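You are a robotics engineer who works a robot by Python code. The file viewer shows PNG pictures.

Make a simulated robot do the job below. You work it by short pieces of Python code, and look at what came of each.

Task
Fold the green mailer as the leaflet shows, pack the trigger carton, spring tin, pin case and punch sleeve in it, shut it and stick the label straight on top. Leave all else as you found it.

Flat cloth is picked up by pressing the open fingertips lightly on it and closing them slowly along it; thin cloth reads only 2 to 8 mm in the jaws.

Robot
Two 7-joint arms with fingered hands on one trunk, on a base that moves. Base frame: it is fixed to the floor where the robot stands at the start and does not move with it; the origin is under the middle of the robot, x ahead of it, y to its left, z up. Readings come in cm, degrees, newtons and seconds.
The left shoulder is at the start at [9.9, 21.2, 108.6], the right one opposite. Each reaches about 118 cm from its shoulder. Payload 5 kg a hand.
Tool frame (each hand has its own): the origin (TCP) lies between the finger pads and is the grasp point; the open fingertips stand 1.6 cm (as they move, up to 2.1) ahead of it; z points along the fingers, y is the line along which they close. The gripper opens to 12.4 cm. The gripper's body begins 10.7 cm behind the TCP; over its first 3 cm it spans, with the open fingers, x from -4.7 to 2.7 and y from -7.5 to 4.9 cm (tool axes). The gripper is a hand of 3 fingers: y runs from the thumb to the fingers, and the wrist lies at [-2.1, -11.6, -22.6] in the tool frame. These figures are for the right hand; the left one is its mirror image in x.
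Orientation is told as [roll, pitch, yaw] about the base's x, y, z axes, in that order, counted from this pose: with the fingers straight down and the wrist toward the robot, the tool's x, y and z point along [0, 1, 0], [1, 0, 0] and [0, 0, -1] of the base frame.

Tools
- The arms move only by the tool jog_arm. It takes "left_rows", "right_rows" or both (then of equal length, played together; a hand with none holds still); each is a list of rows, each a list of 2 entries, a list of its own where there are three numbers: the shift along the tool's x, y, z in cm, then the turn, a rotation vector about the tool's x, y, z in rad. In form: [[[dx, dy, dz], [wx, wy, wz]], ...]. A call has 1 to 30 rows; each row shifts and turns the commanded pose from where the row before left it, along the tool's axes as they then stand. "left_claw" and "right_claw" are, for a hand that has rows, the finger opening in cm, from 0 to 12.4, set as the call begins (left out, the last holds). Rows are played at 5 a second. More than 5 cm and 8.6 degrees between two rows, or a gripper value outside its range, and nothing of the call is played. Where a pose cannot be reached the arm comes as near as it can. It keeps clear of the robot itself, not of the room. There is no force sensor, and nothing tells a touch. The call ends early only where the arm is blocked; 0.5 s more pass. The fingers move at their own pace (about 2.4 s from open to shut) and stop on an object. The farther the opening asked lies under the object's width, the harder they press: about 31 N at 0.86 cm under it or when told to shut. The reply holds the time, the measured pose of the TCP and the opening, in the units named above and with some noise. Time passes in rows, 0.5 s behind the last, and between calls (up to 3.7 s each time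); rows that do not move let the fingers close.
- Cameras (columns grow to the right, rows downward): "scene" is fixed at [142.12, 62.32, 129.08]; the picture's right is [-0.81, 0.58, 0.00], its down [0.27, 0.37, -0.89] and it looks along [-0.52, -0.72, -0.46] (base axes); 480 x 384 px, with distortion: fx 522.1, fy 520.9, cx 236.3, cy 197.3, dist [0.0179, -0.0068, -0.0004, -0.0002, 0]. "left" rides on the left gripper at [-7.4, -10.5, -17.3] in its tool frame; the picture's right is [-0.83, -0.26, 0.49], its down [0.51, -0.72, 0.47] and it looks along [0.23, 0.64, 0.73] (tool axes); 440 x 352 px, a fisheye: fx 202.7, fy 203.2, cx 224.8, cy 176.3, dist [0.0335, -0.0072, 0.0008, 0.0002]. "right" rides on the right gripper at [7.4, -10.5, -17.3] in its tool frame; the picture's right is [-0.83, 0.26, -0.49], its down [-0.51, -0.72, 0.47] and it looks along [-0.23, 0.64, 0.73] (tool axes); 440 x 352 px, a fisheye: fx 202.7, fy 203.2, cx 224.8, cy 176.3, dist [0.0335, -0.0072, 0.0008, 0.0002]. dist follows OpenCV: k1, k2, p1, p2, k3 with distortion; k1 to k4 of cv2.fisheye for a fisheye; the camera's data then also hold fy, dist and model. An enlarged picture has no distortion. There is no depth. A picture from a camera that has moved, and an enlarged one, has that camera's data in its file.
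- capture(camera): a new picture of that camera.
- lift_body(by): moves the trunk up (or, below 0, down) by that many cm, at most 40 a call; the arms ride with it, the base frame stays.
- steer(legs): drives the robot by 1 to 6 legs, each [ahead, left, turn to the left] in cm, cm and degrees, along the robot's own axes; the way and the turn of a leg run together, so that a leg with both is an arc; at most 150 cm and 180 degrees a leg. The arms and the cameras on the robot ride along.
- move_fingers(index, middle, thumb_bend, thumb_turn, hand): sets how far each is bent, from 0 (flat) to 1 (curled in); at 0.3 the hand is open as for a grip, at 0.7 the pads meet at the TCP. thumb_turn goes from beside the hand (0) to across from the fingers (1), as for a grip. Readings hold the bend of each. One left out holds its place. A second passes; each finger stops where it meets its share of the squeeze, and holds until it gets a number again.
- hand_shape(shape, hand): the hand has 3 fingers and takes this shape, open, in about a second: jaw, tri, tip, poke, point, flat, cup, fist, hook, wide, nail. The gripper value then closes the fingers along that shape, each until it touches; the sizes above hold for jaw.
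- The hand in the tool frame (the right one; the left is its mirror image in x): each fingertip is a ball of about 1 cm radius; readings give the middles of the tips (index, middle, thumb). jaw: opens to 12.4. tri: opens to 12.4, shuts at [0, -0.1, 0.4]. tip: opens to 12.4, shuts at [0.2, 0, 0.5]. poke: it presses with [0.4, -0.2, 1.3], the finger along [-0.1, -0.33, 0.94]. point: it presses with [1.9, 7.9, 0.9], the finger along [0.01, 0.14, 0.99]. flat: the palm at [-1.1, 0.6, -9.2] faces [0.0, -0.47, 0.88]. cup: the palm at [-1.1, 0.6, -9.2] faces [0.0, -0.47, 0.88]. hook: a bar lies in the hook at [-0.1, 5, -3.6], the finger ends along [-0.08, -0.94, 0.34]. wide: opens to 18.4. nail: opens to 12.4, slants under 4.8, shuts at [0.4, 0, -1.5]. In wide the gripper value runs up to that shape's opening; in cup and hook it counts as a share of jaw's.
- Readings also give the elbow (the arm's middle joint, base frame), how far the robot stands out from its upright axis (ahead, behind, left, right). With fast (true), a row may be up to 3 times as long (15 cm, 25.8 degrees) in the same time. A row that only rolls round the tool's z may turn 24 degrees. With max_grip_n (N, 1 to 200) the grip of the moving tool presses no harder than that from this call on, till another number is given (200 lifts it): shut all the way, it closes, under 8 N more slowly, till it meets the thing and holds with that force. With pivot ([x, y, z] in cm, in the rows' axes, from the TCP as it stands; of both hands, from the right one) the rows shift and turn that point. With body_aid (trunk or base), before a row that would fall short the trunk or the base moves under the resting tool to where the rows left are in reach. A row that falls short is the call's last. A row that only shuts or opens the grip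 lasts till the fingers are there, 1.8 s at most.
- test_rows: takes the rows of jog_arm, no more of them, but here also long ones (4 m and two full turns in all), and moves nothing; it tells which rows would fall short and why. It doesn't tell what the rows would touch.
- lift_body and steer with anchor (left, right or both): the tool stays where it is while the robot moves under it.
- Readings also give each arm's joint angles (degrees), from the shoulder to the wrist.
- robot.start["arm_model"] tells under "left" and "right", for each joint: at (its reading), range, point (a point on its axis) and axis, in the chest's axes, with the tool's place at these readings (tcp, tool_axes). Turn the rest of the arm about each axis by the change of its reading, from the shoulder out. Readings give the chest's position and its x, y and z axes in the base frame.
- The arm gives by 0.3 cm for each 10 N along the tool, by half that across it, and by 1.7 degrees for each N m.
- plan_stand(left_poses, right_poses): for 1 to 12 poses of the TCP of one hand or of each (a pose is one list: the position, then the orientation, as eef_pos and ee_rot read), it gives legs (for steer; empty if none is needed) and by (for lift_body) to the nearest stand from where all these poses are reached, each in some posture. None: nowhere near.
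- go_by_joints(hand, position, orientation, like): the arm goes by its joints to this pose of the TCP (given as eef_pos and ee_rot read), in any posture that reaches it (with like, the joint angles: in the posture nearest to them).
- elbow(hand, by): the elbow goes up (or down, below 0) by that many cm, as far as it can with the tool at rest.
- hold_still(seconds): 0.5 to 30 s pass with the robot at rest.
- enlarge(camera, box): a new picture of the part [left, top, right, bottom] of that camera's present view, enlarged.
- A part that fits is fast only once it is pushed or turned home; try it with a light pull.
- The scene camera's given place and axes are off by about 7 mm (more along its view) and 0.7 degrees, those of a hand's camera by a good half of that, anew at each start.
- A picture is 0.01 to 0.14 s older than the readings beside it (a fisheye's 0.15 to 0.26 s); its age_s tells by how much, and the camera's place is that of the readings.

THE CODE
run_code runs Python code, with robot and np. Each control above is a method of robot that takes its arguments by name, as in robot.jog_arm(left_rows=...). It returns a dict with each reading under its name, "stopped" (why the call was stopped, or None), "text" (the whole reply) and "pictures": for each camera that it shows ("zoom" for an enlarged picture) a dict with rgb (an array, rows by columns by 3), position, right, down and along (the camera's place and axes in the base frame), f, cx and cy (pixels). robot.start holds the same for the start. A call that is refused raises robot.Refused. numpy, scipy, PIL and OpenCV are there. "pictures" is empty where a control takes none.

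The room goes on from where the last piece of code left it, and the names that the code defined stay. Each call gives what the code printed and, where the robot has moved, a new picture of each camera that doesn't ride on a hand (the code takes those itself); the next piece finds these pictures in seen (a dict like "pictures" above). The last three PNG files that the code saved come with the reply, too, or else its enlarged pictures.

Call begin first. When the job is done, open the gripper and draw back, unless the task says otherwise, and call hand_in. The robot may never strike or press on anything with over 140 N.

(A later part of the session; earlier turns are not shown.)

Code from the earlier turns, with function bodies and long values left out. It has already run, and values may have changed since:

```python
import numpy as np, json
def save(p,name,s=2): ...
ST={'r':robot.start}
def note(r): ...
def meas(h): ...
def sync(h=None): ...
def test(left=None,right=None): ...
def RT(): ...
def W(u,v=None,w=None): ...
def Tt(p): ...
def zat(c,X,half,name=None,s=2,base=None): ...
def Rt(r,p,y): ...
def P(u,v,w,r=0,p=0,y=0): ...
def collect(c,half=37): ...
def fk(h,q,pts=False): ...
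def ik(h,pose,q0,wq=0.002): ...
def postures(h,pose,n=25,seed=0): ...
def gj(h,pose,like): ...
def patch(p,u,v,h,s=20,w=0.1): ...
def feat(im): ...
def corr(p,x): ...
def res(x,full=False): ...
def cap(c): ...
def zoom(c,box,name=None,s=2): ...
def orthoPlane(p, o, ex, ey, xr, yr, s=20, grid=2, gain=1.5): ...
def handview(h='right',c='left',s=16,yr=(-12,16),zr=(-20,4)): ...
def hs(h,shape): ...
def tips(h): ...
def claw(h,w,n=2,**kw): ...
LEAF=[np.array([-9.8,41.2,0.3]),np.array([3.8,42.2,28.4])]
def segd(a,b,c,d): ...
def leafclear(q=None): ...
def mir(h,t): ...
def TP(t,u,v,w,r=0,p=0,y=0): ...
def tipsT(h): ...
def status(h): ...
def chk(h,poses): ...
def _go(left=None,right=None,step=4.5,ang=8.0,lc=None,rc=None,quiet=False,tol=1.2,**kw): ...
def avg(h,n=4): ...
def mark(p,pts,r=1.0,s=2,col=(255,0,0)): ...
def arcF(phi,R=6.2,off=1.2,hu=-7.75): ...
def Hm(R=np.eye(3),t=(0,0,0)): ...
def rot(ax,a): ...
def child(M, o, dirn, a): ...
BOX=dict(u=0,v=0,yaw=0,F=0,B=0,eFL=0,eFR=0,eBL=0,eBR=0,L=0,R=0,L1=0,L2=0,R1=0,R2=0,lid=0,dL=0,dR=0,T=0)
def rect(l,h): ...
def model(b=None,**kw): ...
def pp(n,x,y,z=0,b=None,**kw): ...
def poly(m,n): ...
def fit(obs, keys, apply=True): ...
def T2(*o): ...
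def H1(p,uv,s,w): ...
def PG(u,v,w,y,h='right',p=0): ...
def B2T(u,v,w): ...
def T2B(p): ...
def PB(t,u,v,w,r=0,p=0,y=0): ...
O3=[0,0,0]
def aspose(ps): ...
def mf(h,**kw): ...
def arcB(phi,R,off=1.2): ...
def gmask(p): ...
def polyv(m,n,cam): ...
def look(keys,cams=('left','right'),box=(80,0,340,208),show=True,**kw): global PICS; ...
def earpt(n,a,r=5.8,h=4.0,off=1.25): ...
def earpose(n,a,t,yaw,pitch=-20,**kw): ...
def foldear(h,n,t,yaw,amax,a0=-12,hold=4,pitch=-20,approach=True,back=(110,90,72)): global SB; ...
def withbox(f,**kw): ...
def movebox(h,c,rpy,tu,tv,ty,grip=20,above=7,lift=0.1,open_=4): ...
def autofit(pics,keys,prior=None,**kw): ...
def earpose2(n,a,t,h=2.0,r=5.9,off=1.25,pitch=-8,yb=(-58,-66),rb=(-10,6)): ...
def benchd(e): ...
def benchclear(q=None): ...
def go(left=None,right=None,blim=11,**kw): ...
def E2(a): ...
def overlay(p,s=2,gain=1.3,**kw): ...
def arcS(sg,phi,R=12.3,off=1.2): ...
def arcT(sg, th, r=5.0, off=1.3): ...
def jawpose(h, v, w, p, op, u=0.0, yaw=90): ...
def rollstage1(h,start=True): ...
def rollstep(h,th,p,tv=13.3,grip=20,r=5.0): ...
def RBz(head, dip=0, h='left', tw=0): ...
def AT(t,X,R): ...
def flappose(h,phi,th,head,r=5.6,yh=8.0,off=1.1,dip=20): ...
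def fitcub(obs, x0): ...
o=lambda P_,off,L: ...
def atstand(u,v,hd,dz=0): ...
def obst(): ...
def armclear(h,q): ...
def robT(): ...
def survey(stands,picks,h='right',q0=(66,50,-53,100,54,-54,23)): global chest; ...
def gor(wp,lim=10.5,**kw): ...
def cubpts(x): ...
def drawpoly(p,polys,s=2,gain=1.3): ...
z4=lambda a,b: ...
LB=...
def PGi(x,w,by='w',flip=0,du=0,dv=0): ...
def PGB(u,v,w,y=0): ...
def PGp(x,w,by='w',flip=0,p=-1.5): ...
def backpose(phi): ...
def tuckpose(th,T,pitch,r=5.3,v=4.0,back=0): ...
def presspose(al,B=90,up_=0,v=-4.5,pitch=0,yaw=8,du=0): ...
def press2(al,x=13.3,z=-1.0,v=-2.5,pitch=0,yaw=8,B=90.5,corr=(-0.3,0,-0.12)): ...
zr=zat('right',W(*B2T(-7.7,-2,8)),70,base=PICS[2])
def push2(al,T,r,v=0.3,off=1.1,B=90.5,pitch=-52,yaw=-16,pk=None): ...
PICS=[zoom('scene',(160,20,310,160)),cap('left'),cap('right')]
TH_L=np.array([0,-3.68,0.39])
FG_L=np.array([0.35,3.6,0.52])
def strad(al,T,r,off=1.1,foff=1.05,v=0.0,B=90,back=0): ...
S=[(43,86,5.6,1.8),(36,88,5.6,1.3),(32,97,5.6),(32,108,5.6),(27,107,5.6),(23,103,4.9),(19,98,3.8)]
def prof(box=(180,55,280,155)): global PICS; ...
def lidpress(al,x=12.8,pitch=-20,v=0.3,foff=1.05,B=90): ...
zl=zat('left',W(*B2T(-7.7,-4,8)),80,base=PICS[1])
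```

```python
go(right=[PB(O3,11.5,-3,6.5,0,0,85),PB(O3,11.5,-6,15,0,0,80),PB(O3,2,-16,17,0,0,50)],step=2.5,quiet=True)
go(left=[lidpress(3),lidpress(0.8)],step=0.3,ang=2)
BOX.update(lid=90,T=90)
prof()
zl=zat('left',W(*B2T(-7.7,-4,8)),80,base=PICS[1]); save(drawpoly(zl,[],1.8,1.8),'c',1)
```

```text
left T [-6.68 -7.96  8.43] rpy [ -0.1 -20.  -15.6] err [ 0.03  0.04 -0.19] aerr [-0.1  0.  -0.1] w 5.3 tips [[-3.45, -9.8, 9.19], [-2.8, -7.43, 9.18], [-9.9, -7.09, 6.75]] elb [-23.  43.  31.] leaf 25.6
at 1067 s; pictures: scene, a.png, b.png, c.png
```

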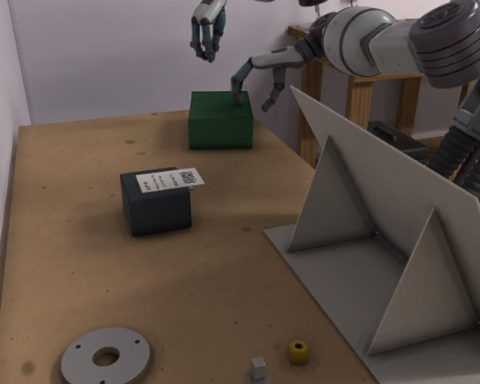

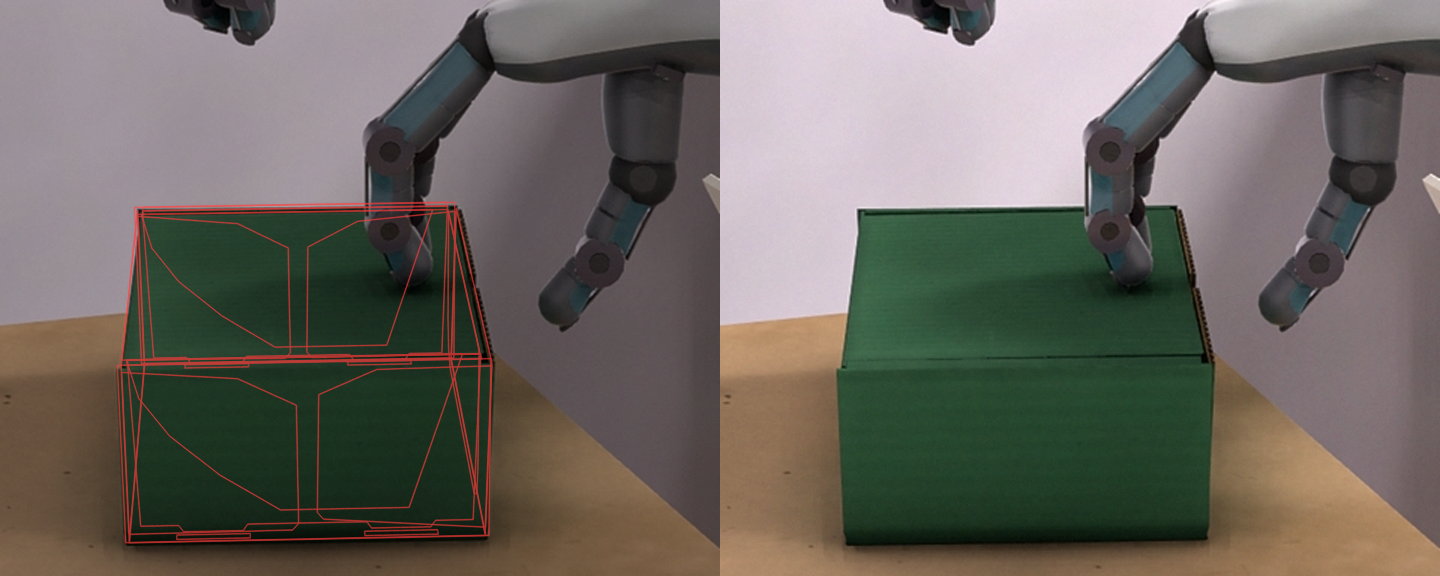

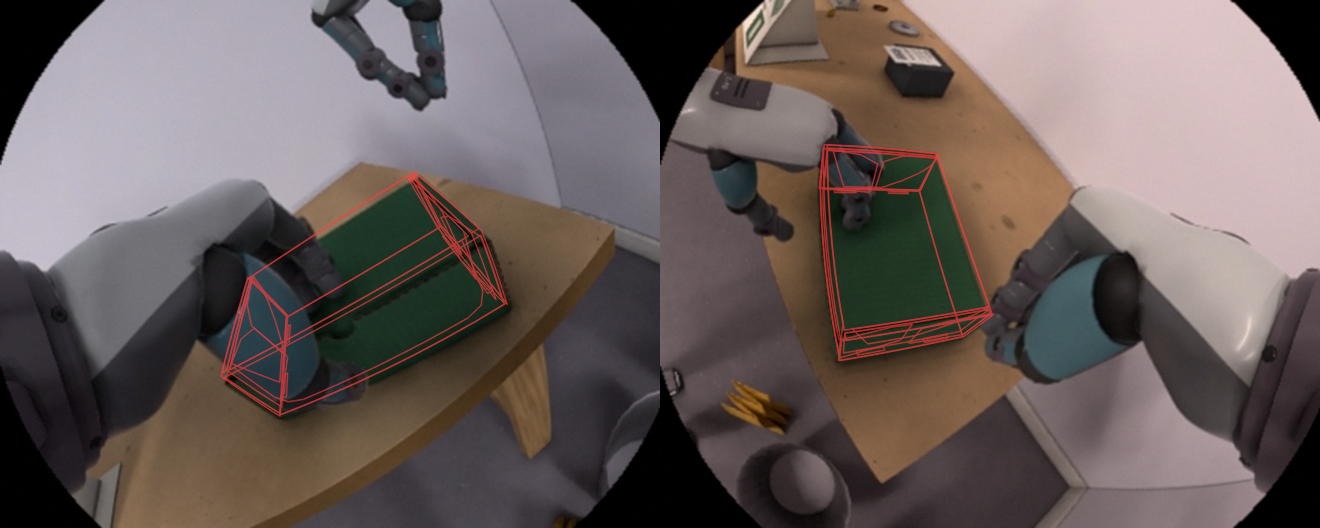

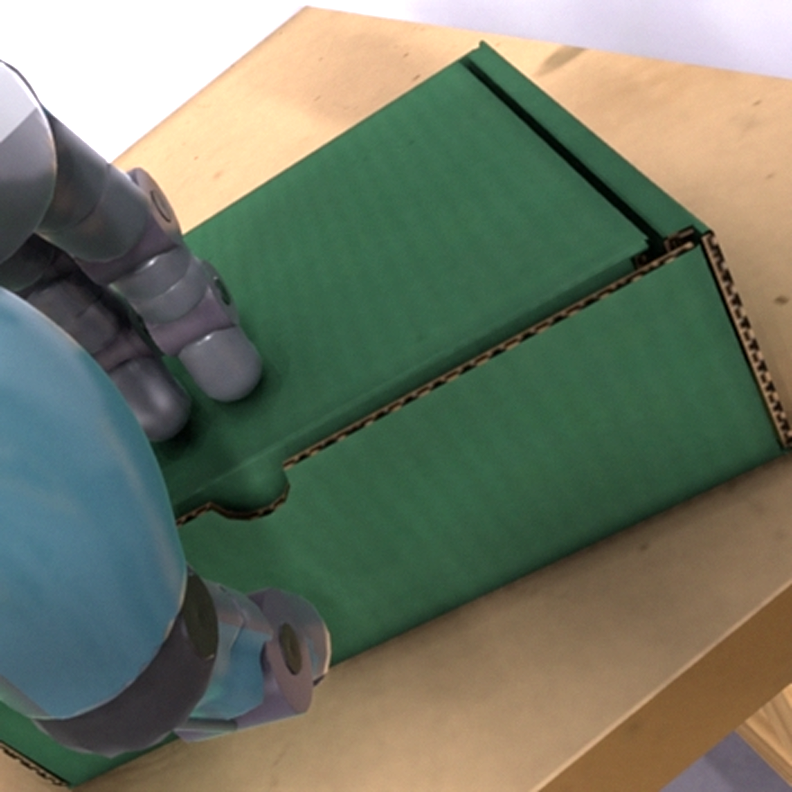

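```python
go(left=[lidpress(-1.2)],step=0.2,ang=2)
z0=zoom('scene',(180,85,260,149))
note(robot.hold_still(seconds=30))
status('left')
go(left=[lidpress(3),lidpress(10),lidpress(22,pitch=-25)],step=0.6,ang=3,quiet=True)
z1=zoom('scene',(180,85,260,149))
note(robot.hold_still(seconds=10))
z2=zoom('scene',(180,85,260,149))
save(np.hstack([drawpoly(z,[],1.2,1.8) for z in (z0,z1,z2)]),'a',1)
zl=zat('left',W(*B2T(-5,-4,8)),80); save(drawpoly(zl,[],1.8,1.8),'c',1)
```

```text
left T [-6.83 -7.89  8.03] rpy [ -0.1 -20.  -15.6] err [-0.08  0.1  -0.14] aerr [-0.1  0.  -0.1] w 5.25 tips [[-3.6, -9.73, 8.79], [-2.94, -7.36, 8.78], [-10.05, -7.03, 6.35]] elb [-24.  43.  31.] leaf 25.6
left T [-6.75 -8.07  8.17] rpy [ -0.1 -20.  -15.6] err [-0.01 -0.07  0.  ] aerr [-0.1  0.  -0.1] w 5.25 tips [[-3.52, -9.91, 8.93], [-2.96, -7.44, 8.98], [-9.97, -7.2, 6.49]] elb [-24.  43.  31.] leaf 25.6
at 1110 s; pictures: scene, a.png, c.png
```

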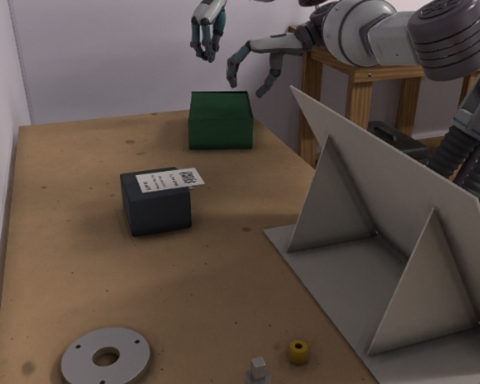

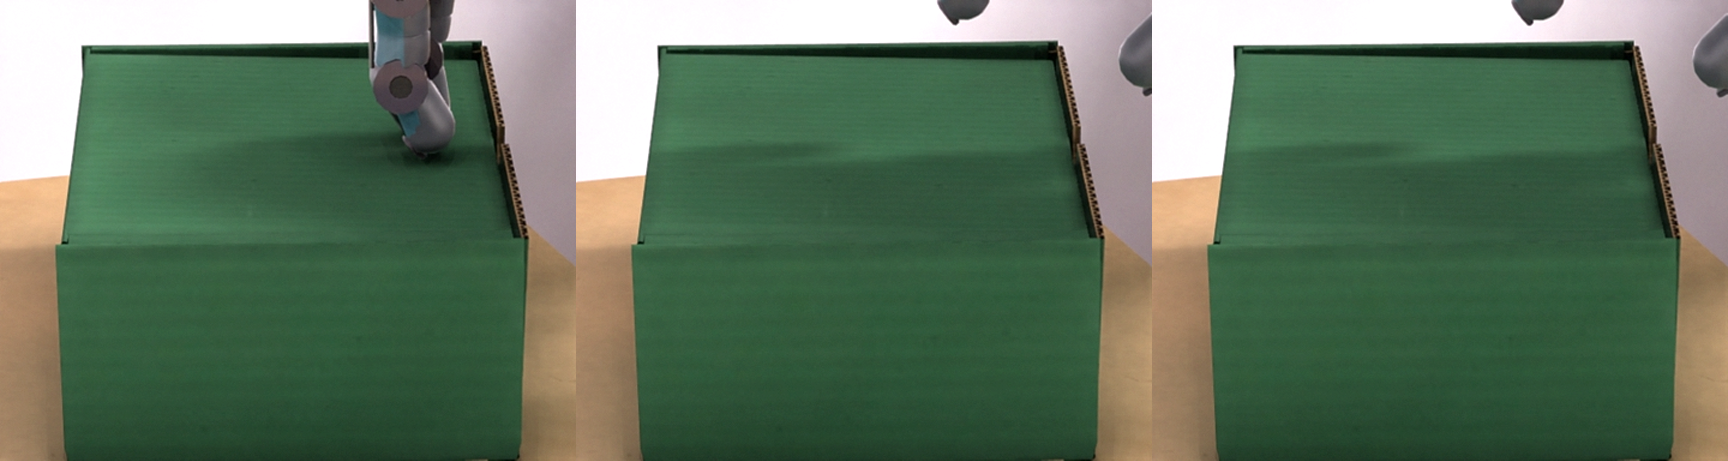

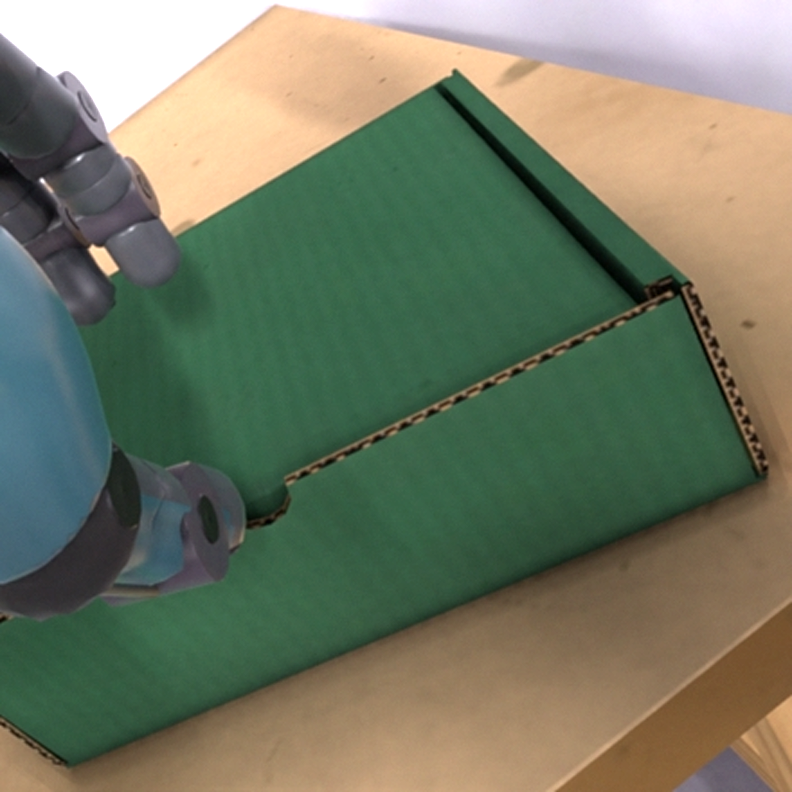

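```python
BOX.update(lid=91.7)
PRK=np.array([-0.1,-0.2,0.45])
def labpose(u,v,w,pitch=-62,yaw=12): return TP(PRK,u,v,w,0,pitch,yaw)
def obst(): return {'box':[(pp('base',-7.9,12,8),pp('base',-7.9,-12,8)),(pp('base',-7.9,12,8),pp('base',7.9,12,8))],'leaf':[tuple(LEAF),(LEAF[1],LEAF[1]+[0,42,0])]}
pk={'pre':labpose(12,27,9),'pick':labpose(19.3,30.4,7.55),'lift':labpose(17,29,15,-72),'place':PB(PRK,-4.2,0,10.6,0,-76,12)}
q0=ST['r']['right_joint angles']; print(q0,robT())
survey(((-69.8,2,-9),(-66,14,-5),(-62,22,0),(-62,30,-5)),pk,q0=(60,30,-70,100,-10,-60,80))
p,R=pk['pick']
for n,t in (('wrist',(-2.1,-11.6,-22.6)),('cam',(7.4,-10.5,-17.3))): print(n,Tt(p+R@np.array(t)).round(1))
survey(((-69.8,2,-9),(-66,14,-5),(-62,22,0)),{'pin':PB(O3,4.7,0,9.5,0,0,-60)},h='left',q0=(85,60,-78,110,80,-40,-10))
```

```text
[70.6, 47.4, -51.6, 103.3, 66.5, -65.5, 0.7] [-69.8    1.99  -9.12]
(-69.8, 2, -9) shoulder [-68. -20.  51.]
   pre e 0.0 [ 68.  -3. -89.  69. -58. -58. 108.] m 20.0 [-32. -19.  20.] {'box': 16.6, 'leaf': 18.7}
   pick e 0.0 [ 74. -14. -94.  47. -58. -53. 122.] m 9.0 [-30. -10.  24.] {'box': 14.7, 'leaf': 17.7}
   lift e 0.0 [ 75.  -9. -94.  59. -63. -61. 120.] m 14.0 [-29. -15.  25.] {'box': 15.0, 'leaf': 17.9}
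   place e 0.0 [ 57.  34. -87. 104. -77. -77. 111.] m 38.0 [-47. -47.  18.] {'box': 1.9, 'leaf': 50.6}
(-66, 14, -5) shoulder [-63.  -7.  51.]
   pre e 0.0 [ 63.  16. -83.  89. -59. -58. 104.] m 39.0 [-31. -20.  18.] {'box': 16.2, 'leaf': 18.7}
   pick e 0.0 [ 69.   8. -86.  73. -59. -55. 112.] m 31.0 [-27. -14.  20.] {'box': 13.0, 'leaf': 17.7}
   lift e 0.0 [ 70.  12. -87.  81. -66. -62. 114.] m 35.0 [-27. -17.  21.] {'box': 13.8, 'leaf': 17.9}
   place e 0.0 [ 52.  51. -84. 111. -80. -78. 120.] m 33.0 [-48. -44.  24.] {'box': 1.9, 'leaf': 50.6}
(-62, 22, 0) shoulder [-57.   1.  51.]
   pre e 0.0 [ 58.  30. -79. 102. -61. -60. 104.] m 42.0 [-30. -20.  18.] {'box': 15.9, 'leaf': 18.7}
   pick e 0.0 [ 63.  23. -81.  89. -60. -57. 109.] m 46.0 [-26. -15.  19.] {'box': 12.2, 'leaf': 17.7}
   lift e 0.0 [ 65.  27. -82.  96. -68. -63. 111.] m 48.0 [-25. -18.  20.] {'box': 13.3, 'leaf': 17.9}
   place e 0.0 [ 47.  65. -83. 115. -82. -84. 128.] m 29.0 [-46. -41.  30.] {'box': 1.9, 'leaf': 50.6}
(-62, 30, -5) shoulder [-59.   9.  51.]
   pre e 0.0 [ 58.  34. -79. 102. -63. -54. 108.] m 42.0 [-35. -18.  19.] {'box': 17.1, 'leaf': 18.7}
   pick e 0.0 [ 63.  26. -81.  90. -63. -51. 113.] m 49.0 [-30. -12.  20.] {'box': 13.8, 'leaf': 17.7}
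   lift e 0.0 [ 65.  30. -83.  97. -70. -58. 116.] m 47.0 [-30. -15.  22.] {'box': 14.8, 'leaf': 17.9}
   place e 0.0 [ 50.  67. -84. 110. -84. -78. 137.] m 34.0 [-51. -35.  33.] {'box': 1.9, 'leaf': 50.6}
wrist [-5.4 23.1  8.3]
cam [-2.3 33.5  6.8]
(-69.8, 2, -9) shoulder [-62.  22.  51.]
   pin e 0.0 [ 89.  31. -82.  84.  84. -50. -18.] m 54.0 [-18.  37.  37.] {'box': 11.3, 'leaf': 22.6}
(-66, 14, -5) shoulder [-59.  35.  51.]
   pin e 0.0 [ 90.  15. -85.  79.  77. -50.  -9.] m 38.0 [-14.  40.  36.] {'box': 11.3, 'leaf': 18.5}
(-62, 22, 0) shoulder [-57.  43.  51.]
   pin e 0.0 [ 90.   2. -87.  73.  74. -50.  -5.] m 25.0 [-12.  41.  36.] {'box': 11.3, 'leaf': 16.4}
at 1110 s; pictures: none, as the robot has not moved
```

```python
go(left=[P(-4,0,22,0,-25,-15),P(4,10,38,0,-45,-10),P(6,19,50,0,-62,-9)],step=4,quiet=True)
go(right=[P(-2,-20,22,0,-10,25)],step=4,quiet=True,rc=2.8,max_grip_n=200)
rt=robT(); d=rot([0,0,1],-rt[2])@np.array([-64-rt[0],20-rt[1],0]); print(d)
r=note(robot.steer(legs=[[float(d[0]),float(d[1]),0],[0,0,float(-3-rt[2])]])); sync()
print(r['stopped'],robT()); status('left'); status('right')
path=[labpose(6,14,20,-35,15),labpose(8,24,14,-55,10),labpose(11,28.5,9.5,-62,8),labpose(19.3,30.4,7.55,-62,8)]
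q=np.array(ST['r']['right_joint angles'])
for ps in path:
    q,e=ik('right',ps,q); print('%.1f'%e,q.round(),Tt(fk('right',q,True)[2][3]).round(),{k:float(v) for k,v in armclear('right',q).items()},'cam',Tt(ps[0]+ps[1]@np.array([7.4,-10.5,-17.3])).round())
```

```text
[ 2.87 18.7   0.  ]
None [-64.28  20.47  -3.52]
left T [ 9.67 44.65 49.74] rpy [  0.3 -61.8  -3.1] err [0. 0. 0.] aerr [0. 0. 0.] w 5.26 tips [[11.8, 43.63, 52.71], [11.9, 46.15, 52.73], [8.3, 44.7, 46.26]] elb [-40.  85.  49.] leaf 21.6
right T [ 5.83  4.86 21.92] rpy [ 0.4 -9.7 31. ] err [0. 0. 0.] aerr [0. 0. 0.] w 2.72 tips [[7.45, 6.78, 21.77], [8.55, 4.78, 21.68], [3.73, 3.65, 21.16]] elb [-35. -36.  30.] 
0.0 [ 46.  32. -42. 124.   0. -59.  43.] [-41. -26.  15.] {'box': 17.6, 'leaf': 28.4} cam [-14.  16.  29.]
0.0 [ 34.  16. -45. 110. -47. -40.  63.] [-47. -13.   7.] {'box': 19.1, 'leaf': 19.7} cam [-13.  28.  16.]
0.0 [ 36.  11. -49.  96. -73. -39.  87.] [-45.  -9.   7.] {'box': 21.6, 'leaf': 16.1} cam [-10.  33.   9.]
0.0 [ 44.   6. -50.  81. -78. -36.  97.] [-39.  -5.   9.] {'box': 17.9, 'leaf': 16.2} cam [-2. 35.  7.]
at 1118 s; pictures: scene
```

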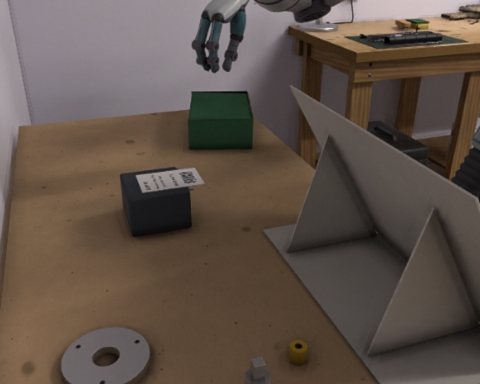

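```python
_go(right=[labpose(6,14,21,-35,15),labpose(8,23,16,-53,10)],step=3)
print(ST['r']['right_joint angles'])
e=Tt(ST['r']['right_elbow'])
if e[2]<25:
    r=note(robot.elbow(hand='right',by=float(26-e[2]))); status('right'); print(r['right_joint angles'])
save(cap('right'),'a',2)
```

```text
right T [ 7.91 23.42 16.34] rpy [ -0.1 -53.1  10.2] err [ 0.16  0.36 -0.09] aerr [-0.  -0.1  0.1] w 2.72 tips [[9.57, 24.54, 17.86], [9.95, 22.29, 17.74], [6.68, 23.24, 14.12]] elb [-44. -15.   8.] 
[38.2, 19.0, -47.8, 112.9, -41.0, -45.3, 61.6]
right T [ 7.96 23.47 16.3 ] rpy [ -0.3 -53.3  10.3] err [ 0.22  0.41 -0.13] aerr [-0.1 -0.3  0. ] w 2.72 tips [[9.62, 24.59, 17.83], [10.0, 22.34, 17.71], [6.74, 23.29, 14.08]] elb [-28. -25.  26.] 
[71.5, 31.8, -87.6, 112.8, -38.3, -68.3, 94.0]
at 1122 s; pictures: scene, a.png
```

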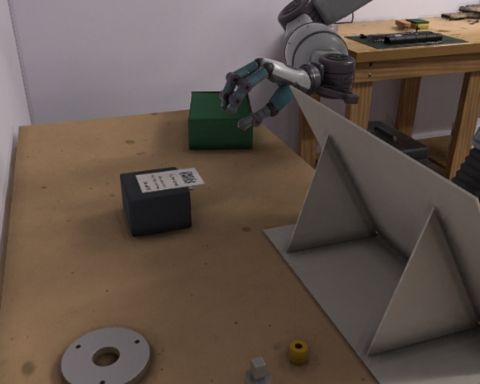

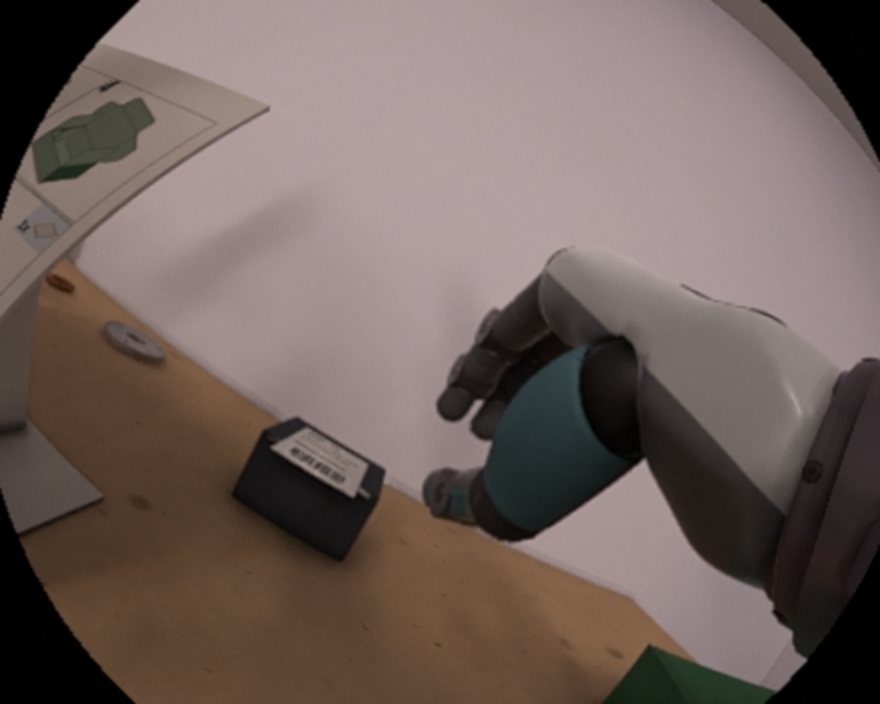

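```python
gor([labpose(11,27,11.5,-59,9)],step=2)
gor([labpose(13.3,29.6,8.2,-62,8)],step=1.5)
tips('right')
p=cap('right'); save(drawpoly(p,[LB],2),'a',1)
zr=zat('right',W(18,30.4,7.5),40,base=p); save(drawpoly(zr,[LB],2,1.6),'b',1)
save(drawpoly(zoom('scene',(140,110,340,260)),[LB],2,1.6),'c',1)
```

```text
Traceback (most recent call last):
  File "code186", line 1, in <module>
    gor([labpose(11,27,11.5,-59,9)],step=2)
    ~~~^^^^^^^^^^^^^^^^^^^^^^^^^^^^^^^^^^^^
  File "code131", line 9, in gor
    q,e=ik('right',(prev[0]+t*(p1-prev[0]),Rm),q); c=armclear('right',q); mn={k:min(mn[k],float(c[k])) for k in mn}
                                                                                                ~^^^
KeyError: 'lid'
at 1122 s; pictures: none, as the robot has not moved
```

```python
def obst(): return {'lid':[(pp('base',-7.9,12,8),pp('base',-7.9,-12,8)),(pp('base',-7.9,12,8),pp('base',7.9,12,8))],'leaf':[tuple(LEAF),(LEAF[1],LEAF[1]+[0,42,0])]}
gor([labpose(11,27,11.5,-59,9)],step=2)
gor([labpose(13.3,29.6,8.2,-62,8)],step=1.5)
tips('right')
p=cap('right'); save(drawpoly(p,[LB],2),'a',1)
zr=zat('right',W(18,30.4,7.5),40,base=p); save(drawpoly(zr,[LB],2,1.6),'b',1)
save(drawpoly(zoom('scene',(140,110,340,260)),[LB],2,1.6),'c',1)
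```

```text
right T [10.94 27.24 11.87] rpy [  0.1 -59.1   8.9] err [ 0.23  0.18 -0.03] aerr [ 0.1 -0.1 -0. ] w 2.72 tips [[12.46, 28.29, 13.58], [12.81, 26.04, 13.45], [9.94, 27.12, 9.53]] elb [-27. -20.  22.] 
  pred {'lid': 17.9, 'leaf': 17.6} now {'lid': 17.9, 'leaf': 17.4} [68.1, 24.7, -88.4, 100.8, -49.9, -67.5, 101.2]
right T [13.17 29.95  8.49] rpy [ -0.4 -62.3   8.6] err [ 0.18  0.29 -0.1 ] aerr [-0.1 -0.3  0.2] w 2.72 tips [[14.6, 30.98, 10.29], [14.93, 28.72, 10.17], [12.3, 29.86, 6.1]] elb [-27. -16.  20.] 
  pred {'lid': 16.5, 'leaf': 15.7} now {'lid': 16.5, 'leaf': 15.6} [66.8, 19.5, -89.4, 91.2, -56.2, -67.3, 106.8]
right jaw 2.72 [0.61, 0.61, 0.61, 1.0] [[0.81, 2.32, 0.55], [-1.47, 2.21, 0.61], [0.04, -2.52, 0.34]]
at 1125 s; pictures: scene, a.png, b.png, c.png
```

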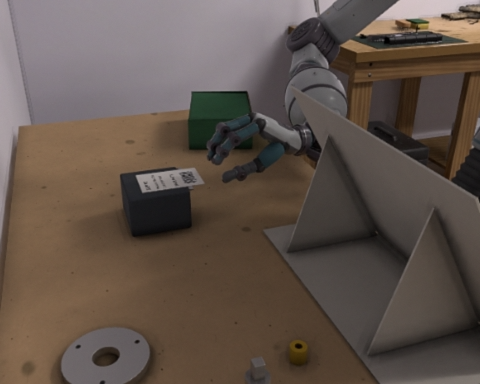

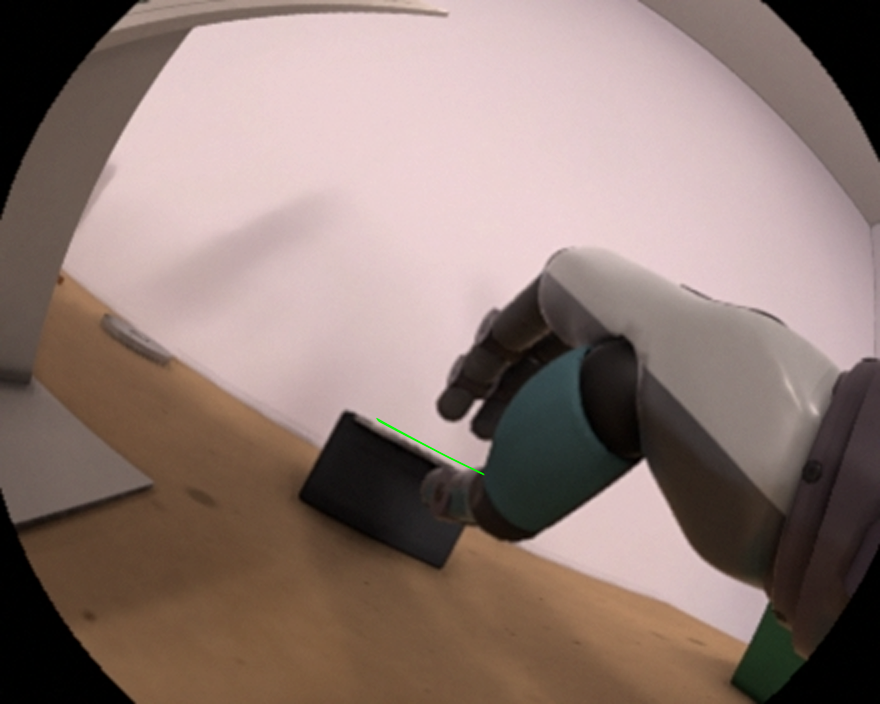

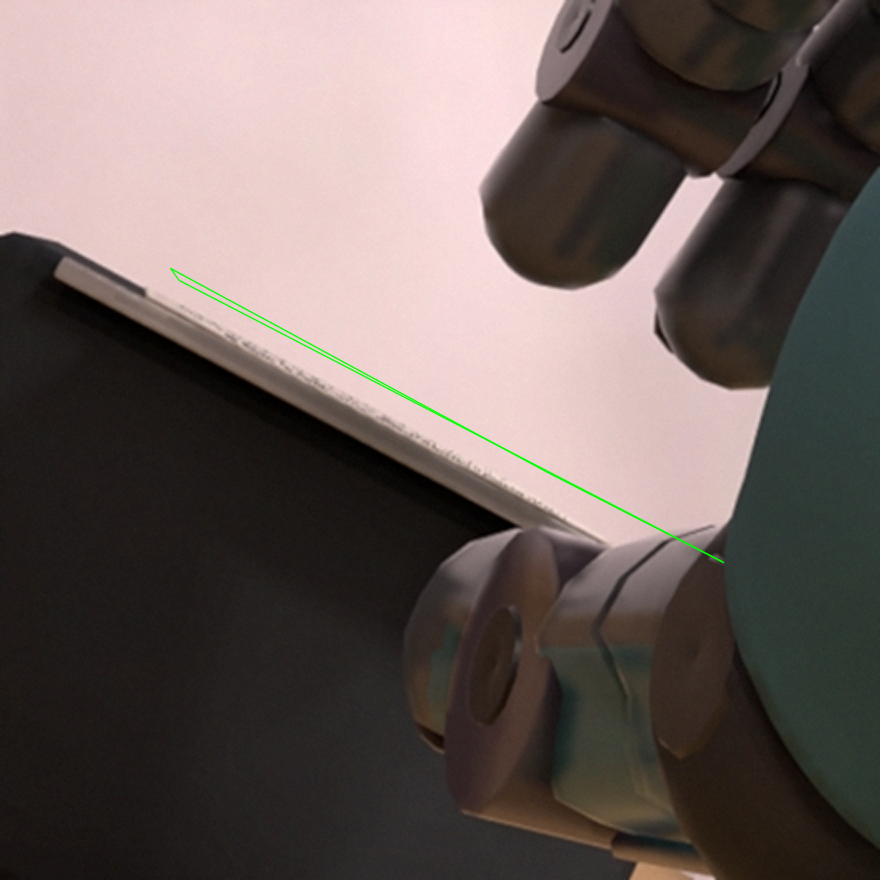

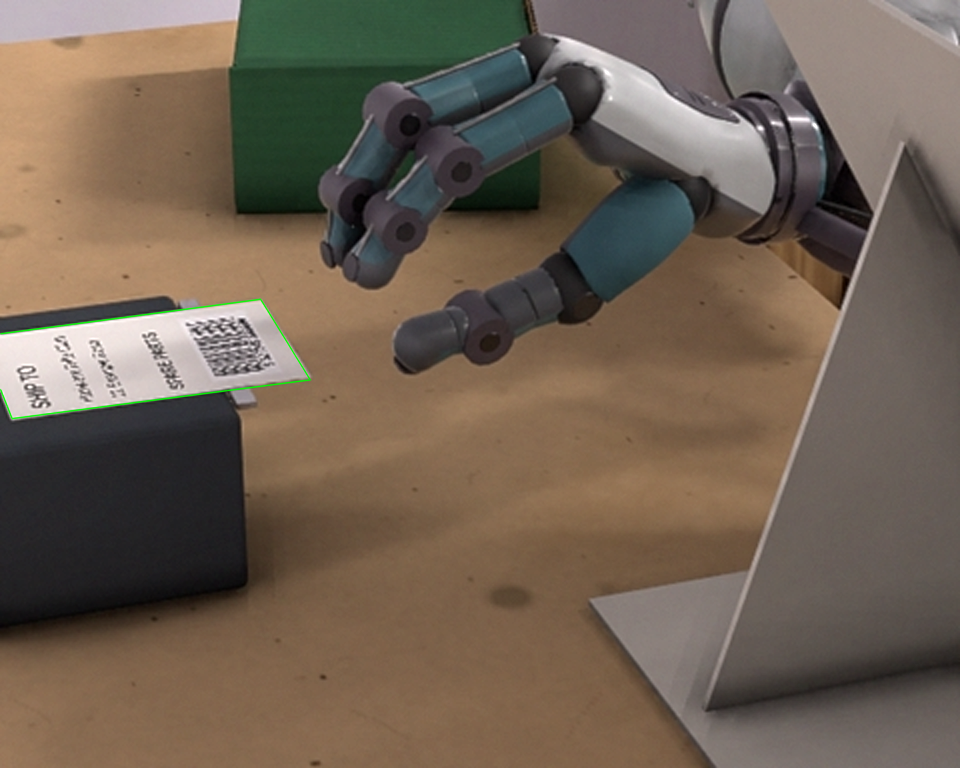

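```python
LB=[np.array(x)+[-0.15,-0.45,0] for x in LB]
for x in LB: x[2]=7.22
gor([labpose(15,29.75,7.3,-62,8),labpose(19.0,29.75,7.3,-62,8)],step=1.0)
zr=zat('right',W(18,30.4,7.5),50); save(drawpoly(zr,[LB],1.8,1.6),'b',1)
save(drawpoly(zoom('scene',(150,140,240,212)),[],2,1.6),'c',1)
```

```text
right T [18.78 29.93  7.76] rpy [ -0.2 -62.    8.6] err [0.1  0.12 0.07] aerr [-0.1 -0.   0.4] w 2.72 tips [[20.22, 30.96, 9.55], [20.56, 28.7, 9.43], [17.9, 29.83, 5.38]] elb [-25. -13.  21.] 
  pred {'lid': 13.3, 'leaf': 15.7} now {'lid': 13.3, 'leaf': 16.9} [69.0, 16.4, -88.7, 81.9, -56.2, -62.6, 111.5]
at 1127 s; pictures: scene, b.png, c.png
```

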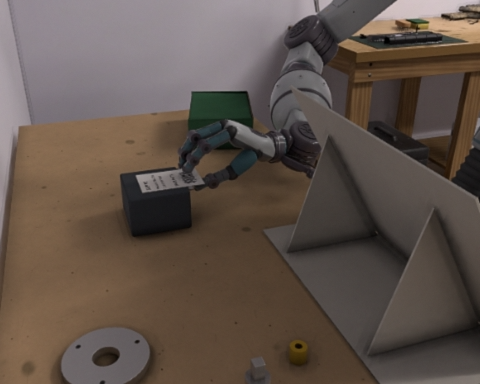

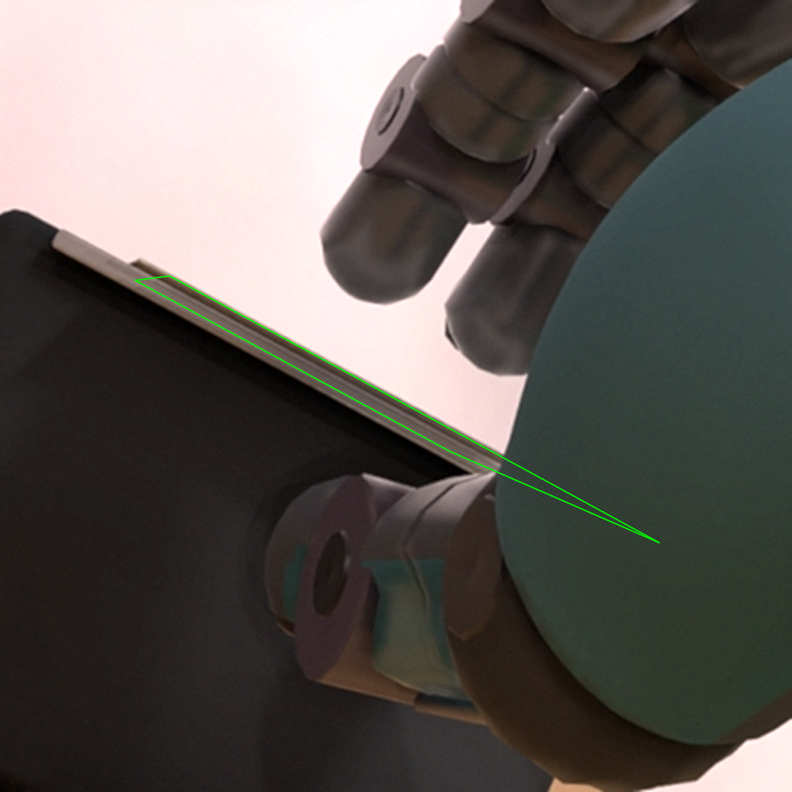

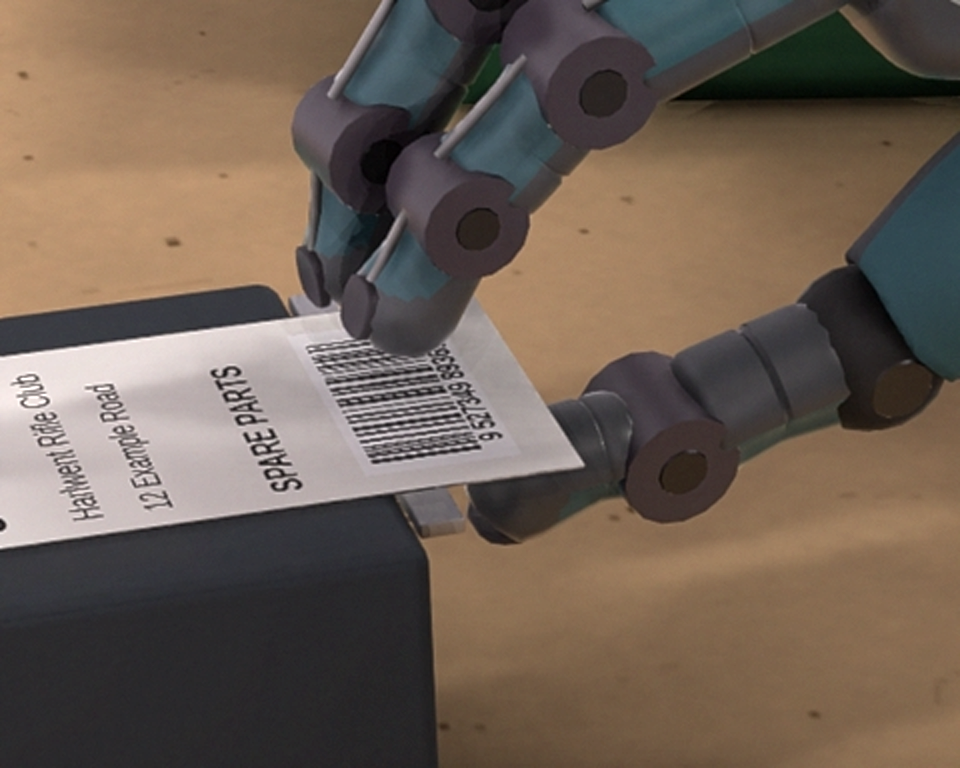

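```python
gor([labpose(19.15,29.75,7.3,-62,8)],step=1.0,quiet=True)
claw('right',0,8,max_grip_n=12); status('right'); tips('right')
zr=zat('right',W(18,30.4,7.5),50); save(drawpoly(zr,[],1.8,1.6),'b',1)
save(drawpoly(zoom('scene',(115,130,235,226)),[LB],2,1.6),'c',1)
```

```text
pred {'lid': 13.3, 'leaf': 16.8} now {'lid': 13.3, 'leaf': 16.8} [69.0, 16.3, -88.6, 81.7, -56.2, -62.5, 111.5]
right T [18.78 30.06  7.87] rpy [ -0.2 -62.5   8.5] err [-0.05  0.26  0.18] aerr [-0.  -0.5  0.3] w 0.04 tips [[19.4, 30.98, 8.25], [19.8, 28.62, 8.48], [18.52, 30.02, 6.6]] elb [-25. -13.  21.] 
right jaw 0.04 [0.7, 0.7, 0.69, 1.0] [[0.82, 0.68, 0.49], [-1.58, 0.91, 0.43], [0.0, -1.25, 0.35]]
at 1130 s; pictures: scene, b.png, c.png
```

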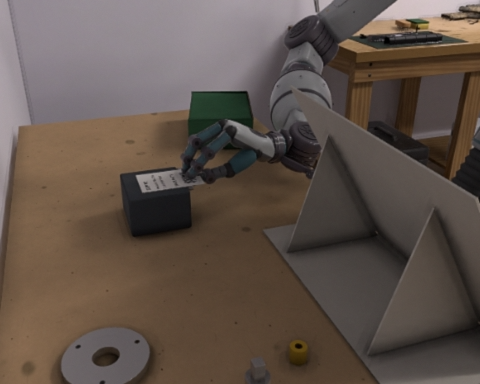

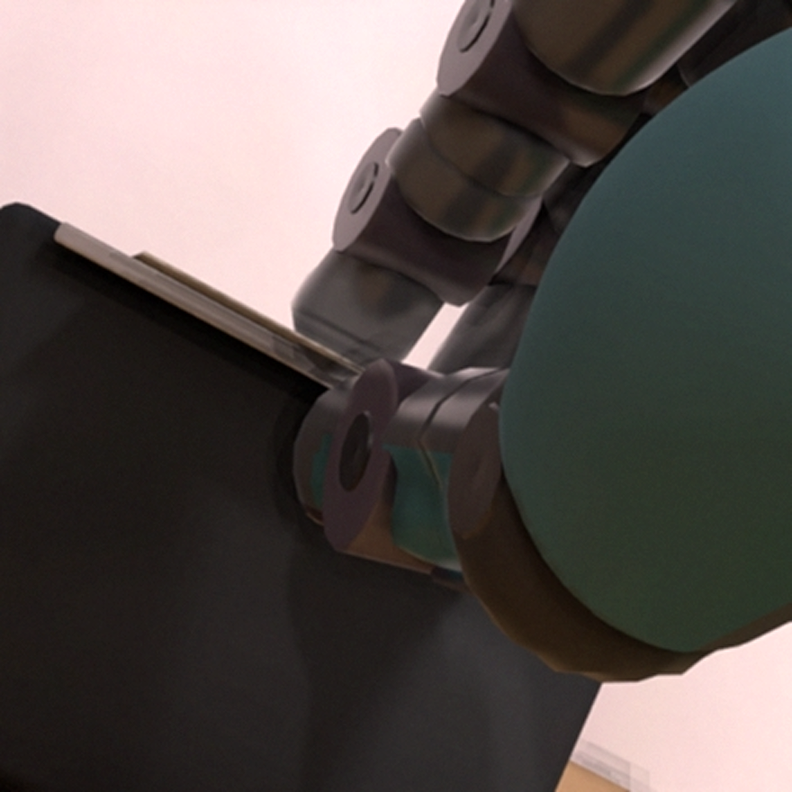

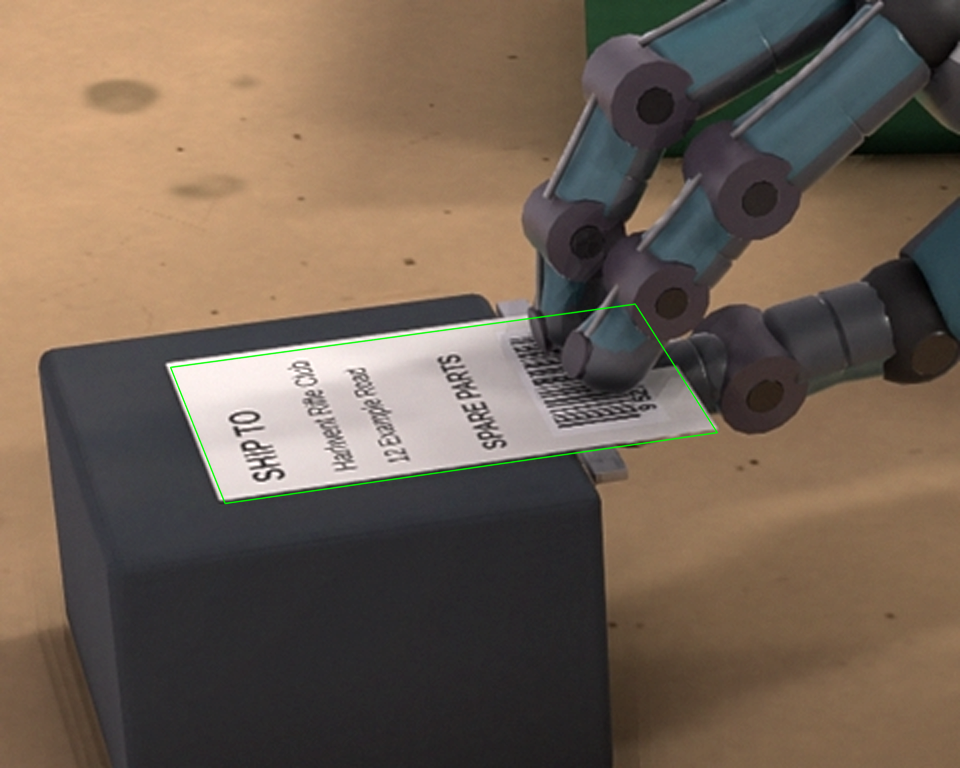

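```python
gor([labpose(19.1,29.75,8.0,-63,8),labpose(18.9,29.75,9.3,-66,8)],step=0.3,ang=1.5)
tips('right')
zr=zat('right',W(20,30.4,8.5),60); save(drawpoly(zr,[],1.8,1.6),'b',1)
save(drawpoly(zoom('scene',(115,130,235,226)),[LB],2,1.6),'c',1)
```

```text
right T [18.65 30.04  9.63] rpy [ -0.8 -66.2   9. ] err [ 0.09  0.24 -0.04] aerr [-0.3 -0.2  0.2] w 0.07 tips [[19.29, 30.96, 9.94], [19.54, 28.49, 10.15], [18.48, 30.01, 8.49]] elb [-25. -13.  21.] 
  pred {'lid': 13.3, 'leaf': 16.8} now {'lid': 13.4, 'leaf': 16.4} [69.5, 16.3, -89.2, 82.2, -59.8, -64.8, 112.9]
right jaw 0.07 [0.7, 0.71, 0.69, 1.0] [[0.82, 0.59, 0.57], [-1.67, 0.73, 0.39], [0.0, -1.11, 0.3]]
at 1132 s; pictures: scene, b.png, c.png
```

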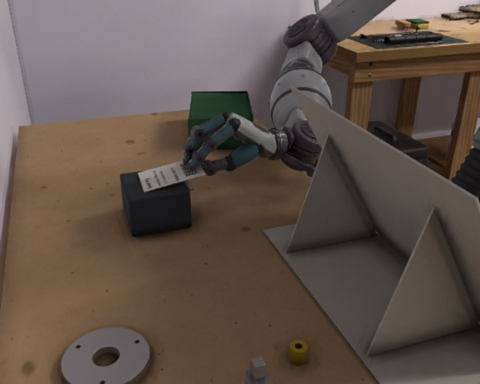

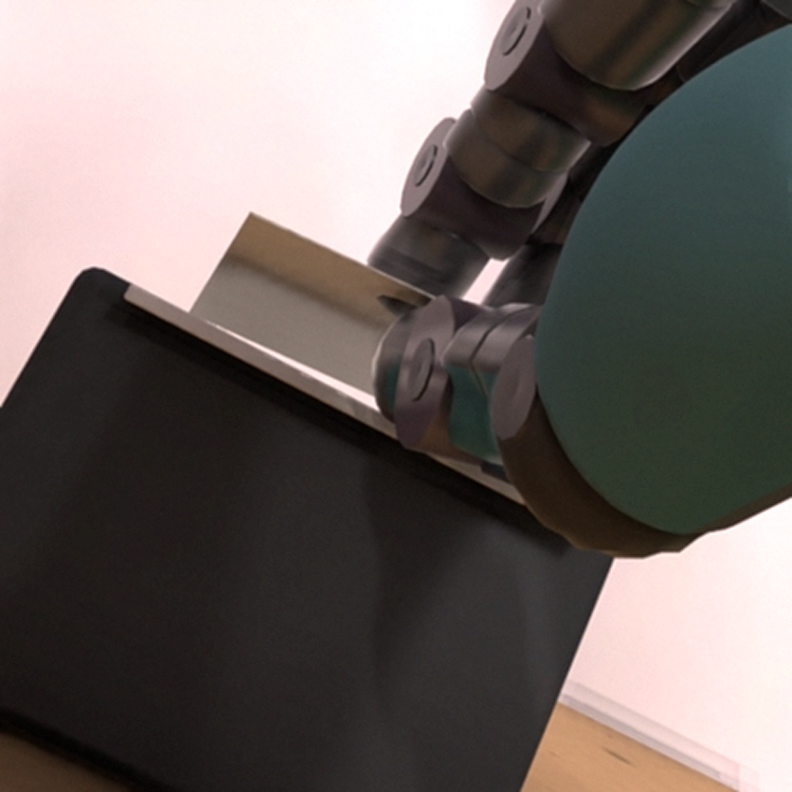

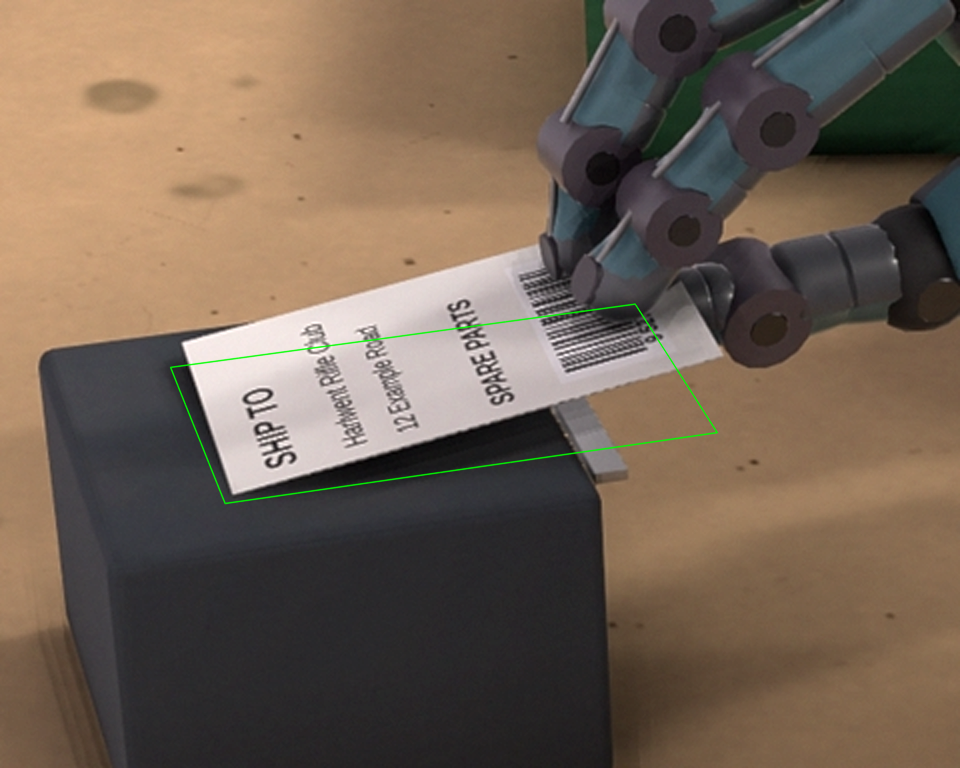

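```python
gor([labpose(18.5,29.6,11.5,-70,8),labpose(17,28.5,15,-75,8)],step=0.6,ang=2)
tips('right')
LP1=meas('right')
ZA=zat('right',W(20,28.5,14),60); save(drawpoly(ZA,[],2,1.6),'b',1)
ZB=zoom('scene',(130,105,230,185)); save(drawpoly(ZB,[],2,1.6),'c',1)
```

```text
right T [16.68 28.78 15.33] rpy [ -1.  -75.2   9. ] err [0.07 0.24 0.02] aerr [-0.2 -0.2  0. ] w 0.0 tips [[17.19, 29.67, 15.73], [17.49, 27.39, 15.99], [16.61, 28.77, 14.36]] elb [-25. -16.  22.] 
  pred {'lid': 13.4, 'leaf': 16.8} now {'lid': 13.9, 'leaf': 17.0} [70.3, 18.8, -89.9, 86.9, -67.1, -69.8, 114.6]
right jaw 0.0 [0.7, 0.7, 0.69, 1.0] [[0.81, 0.55, 0.51], [-1.49, 0.79, 0.42], [0.0, -0.96, 0.18]]
at 1135 s; pictures: scene, b.png, c.png
```

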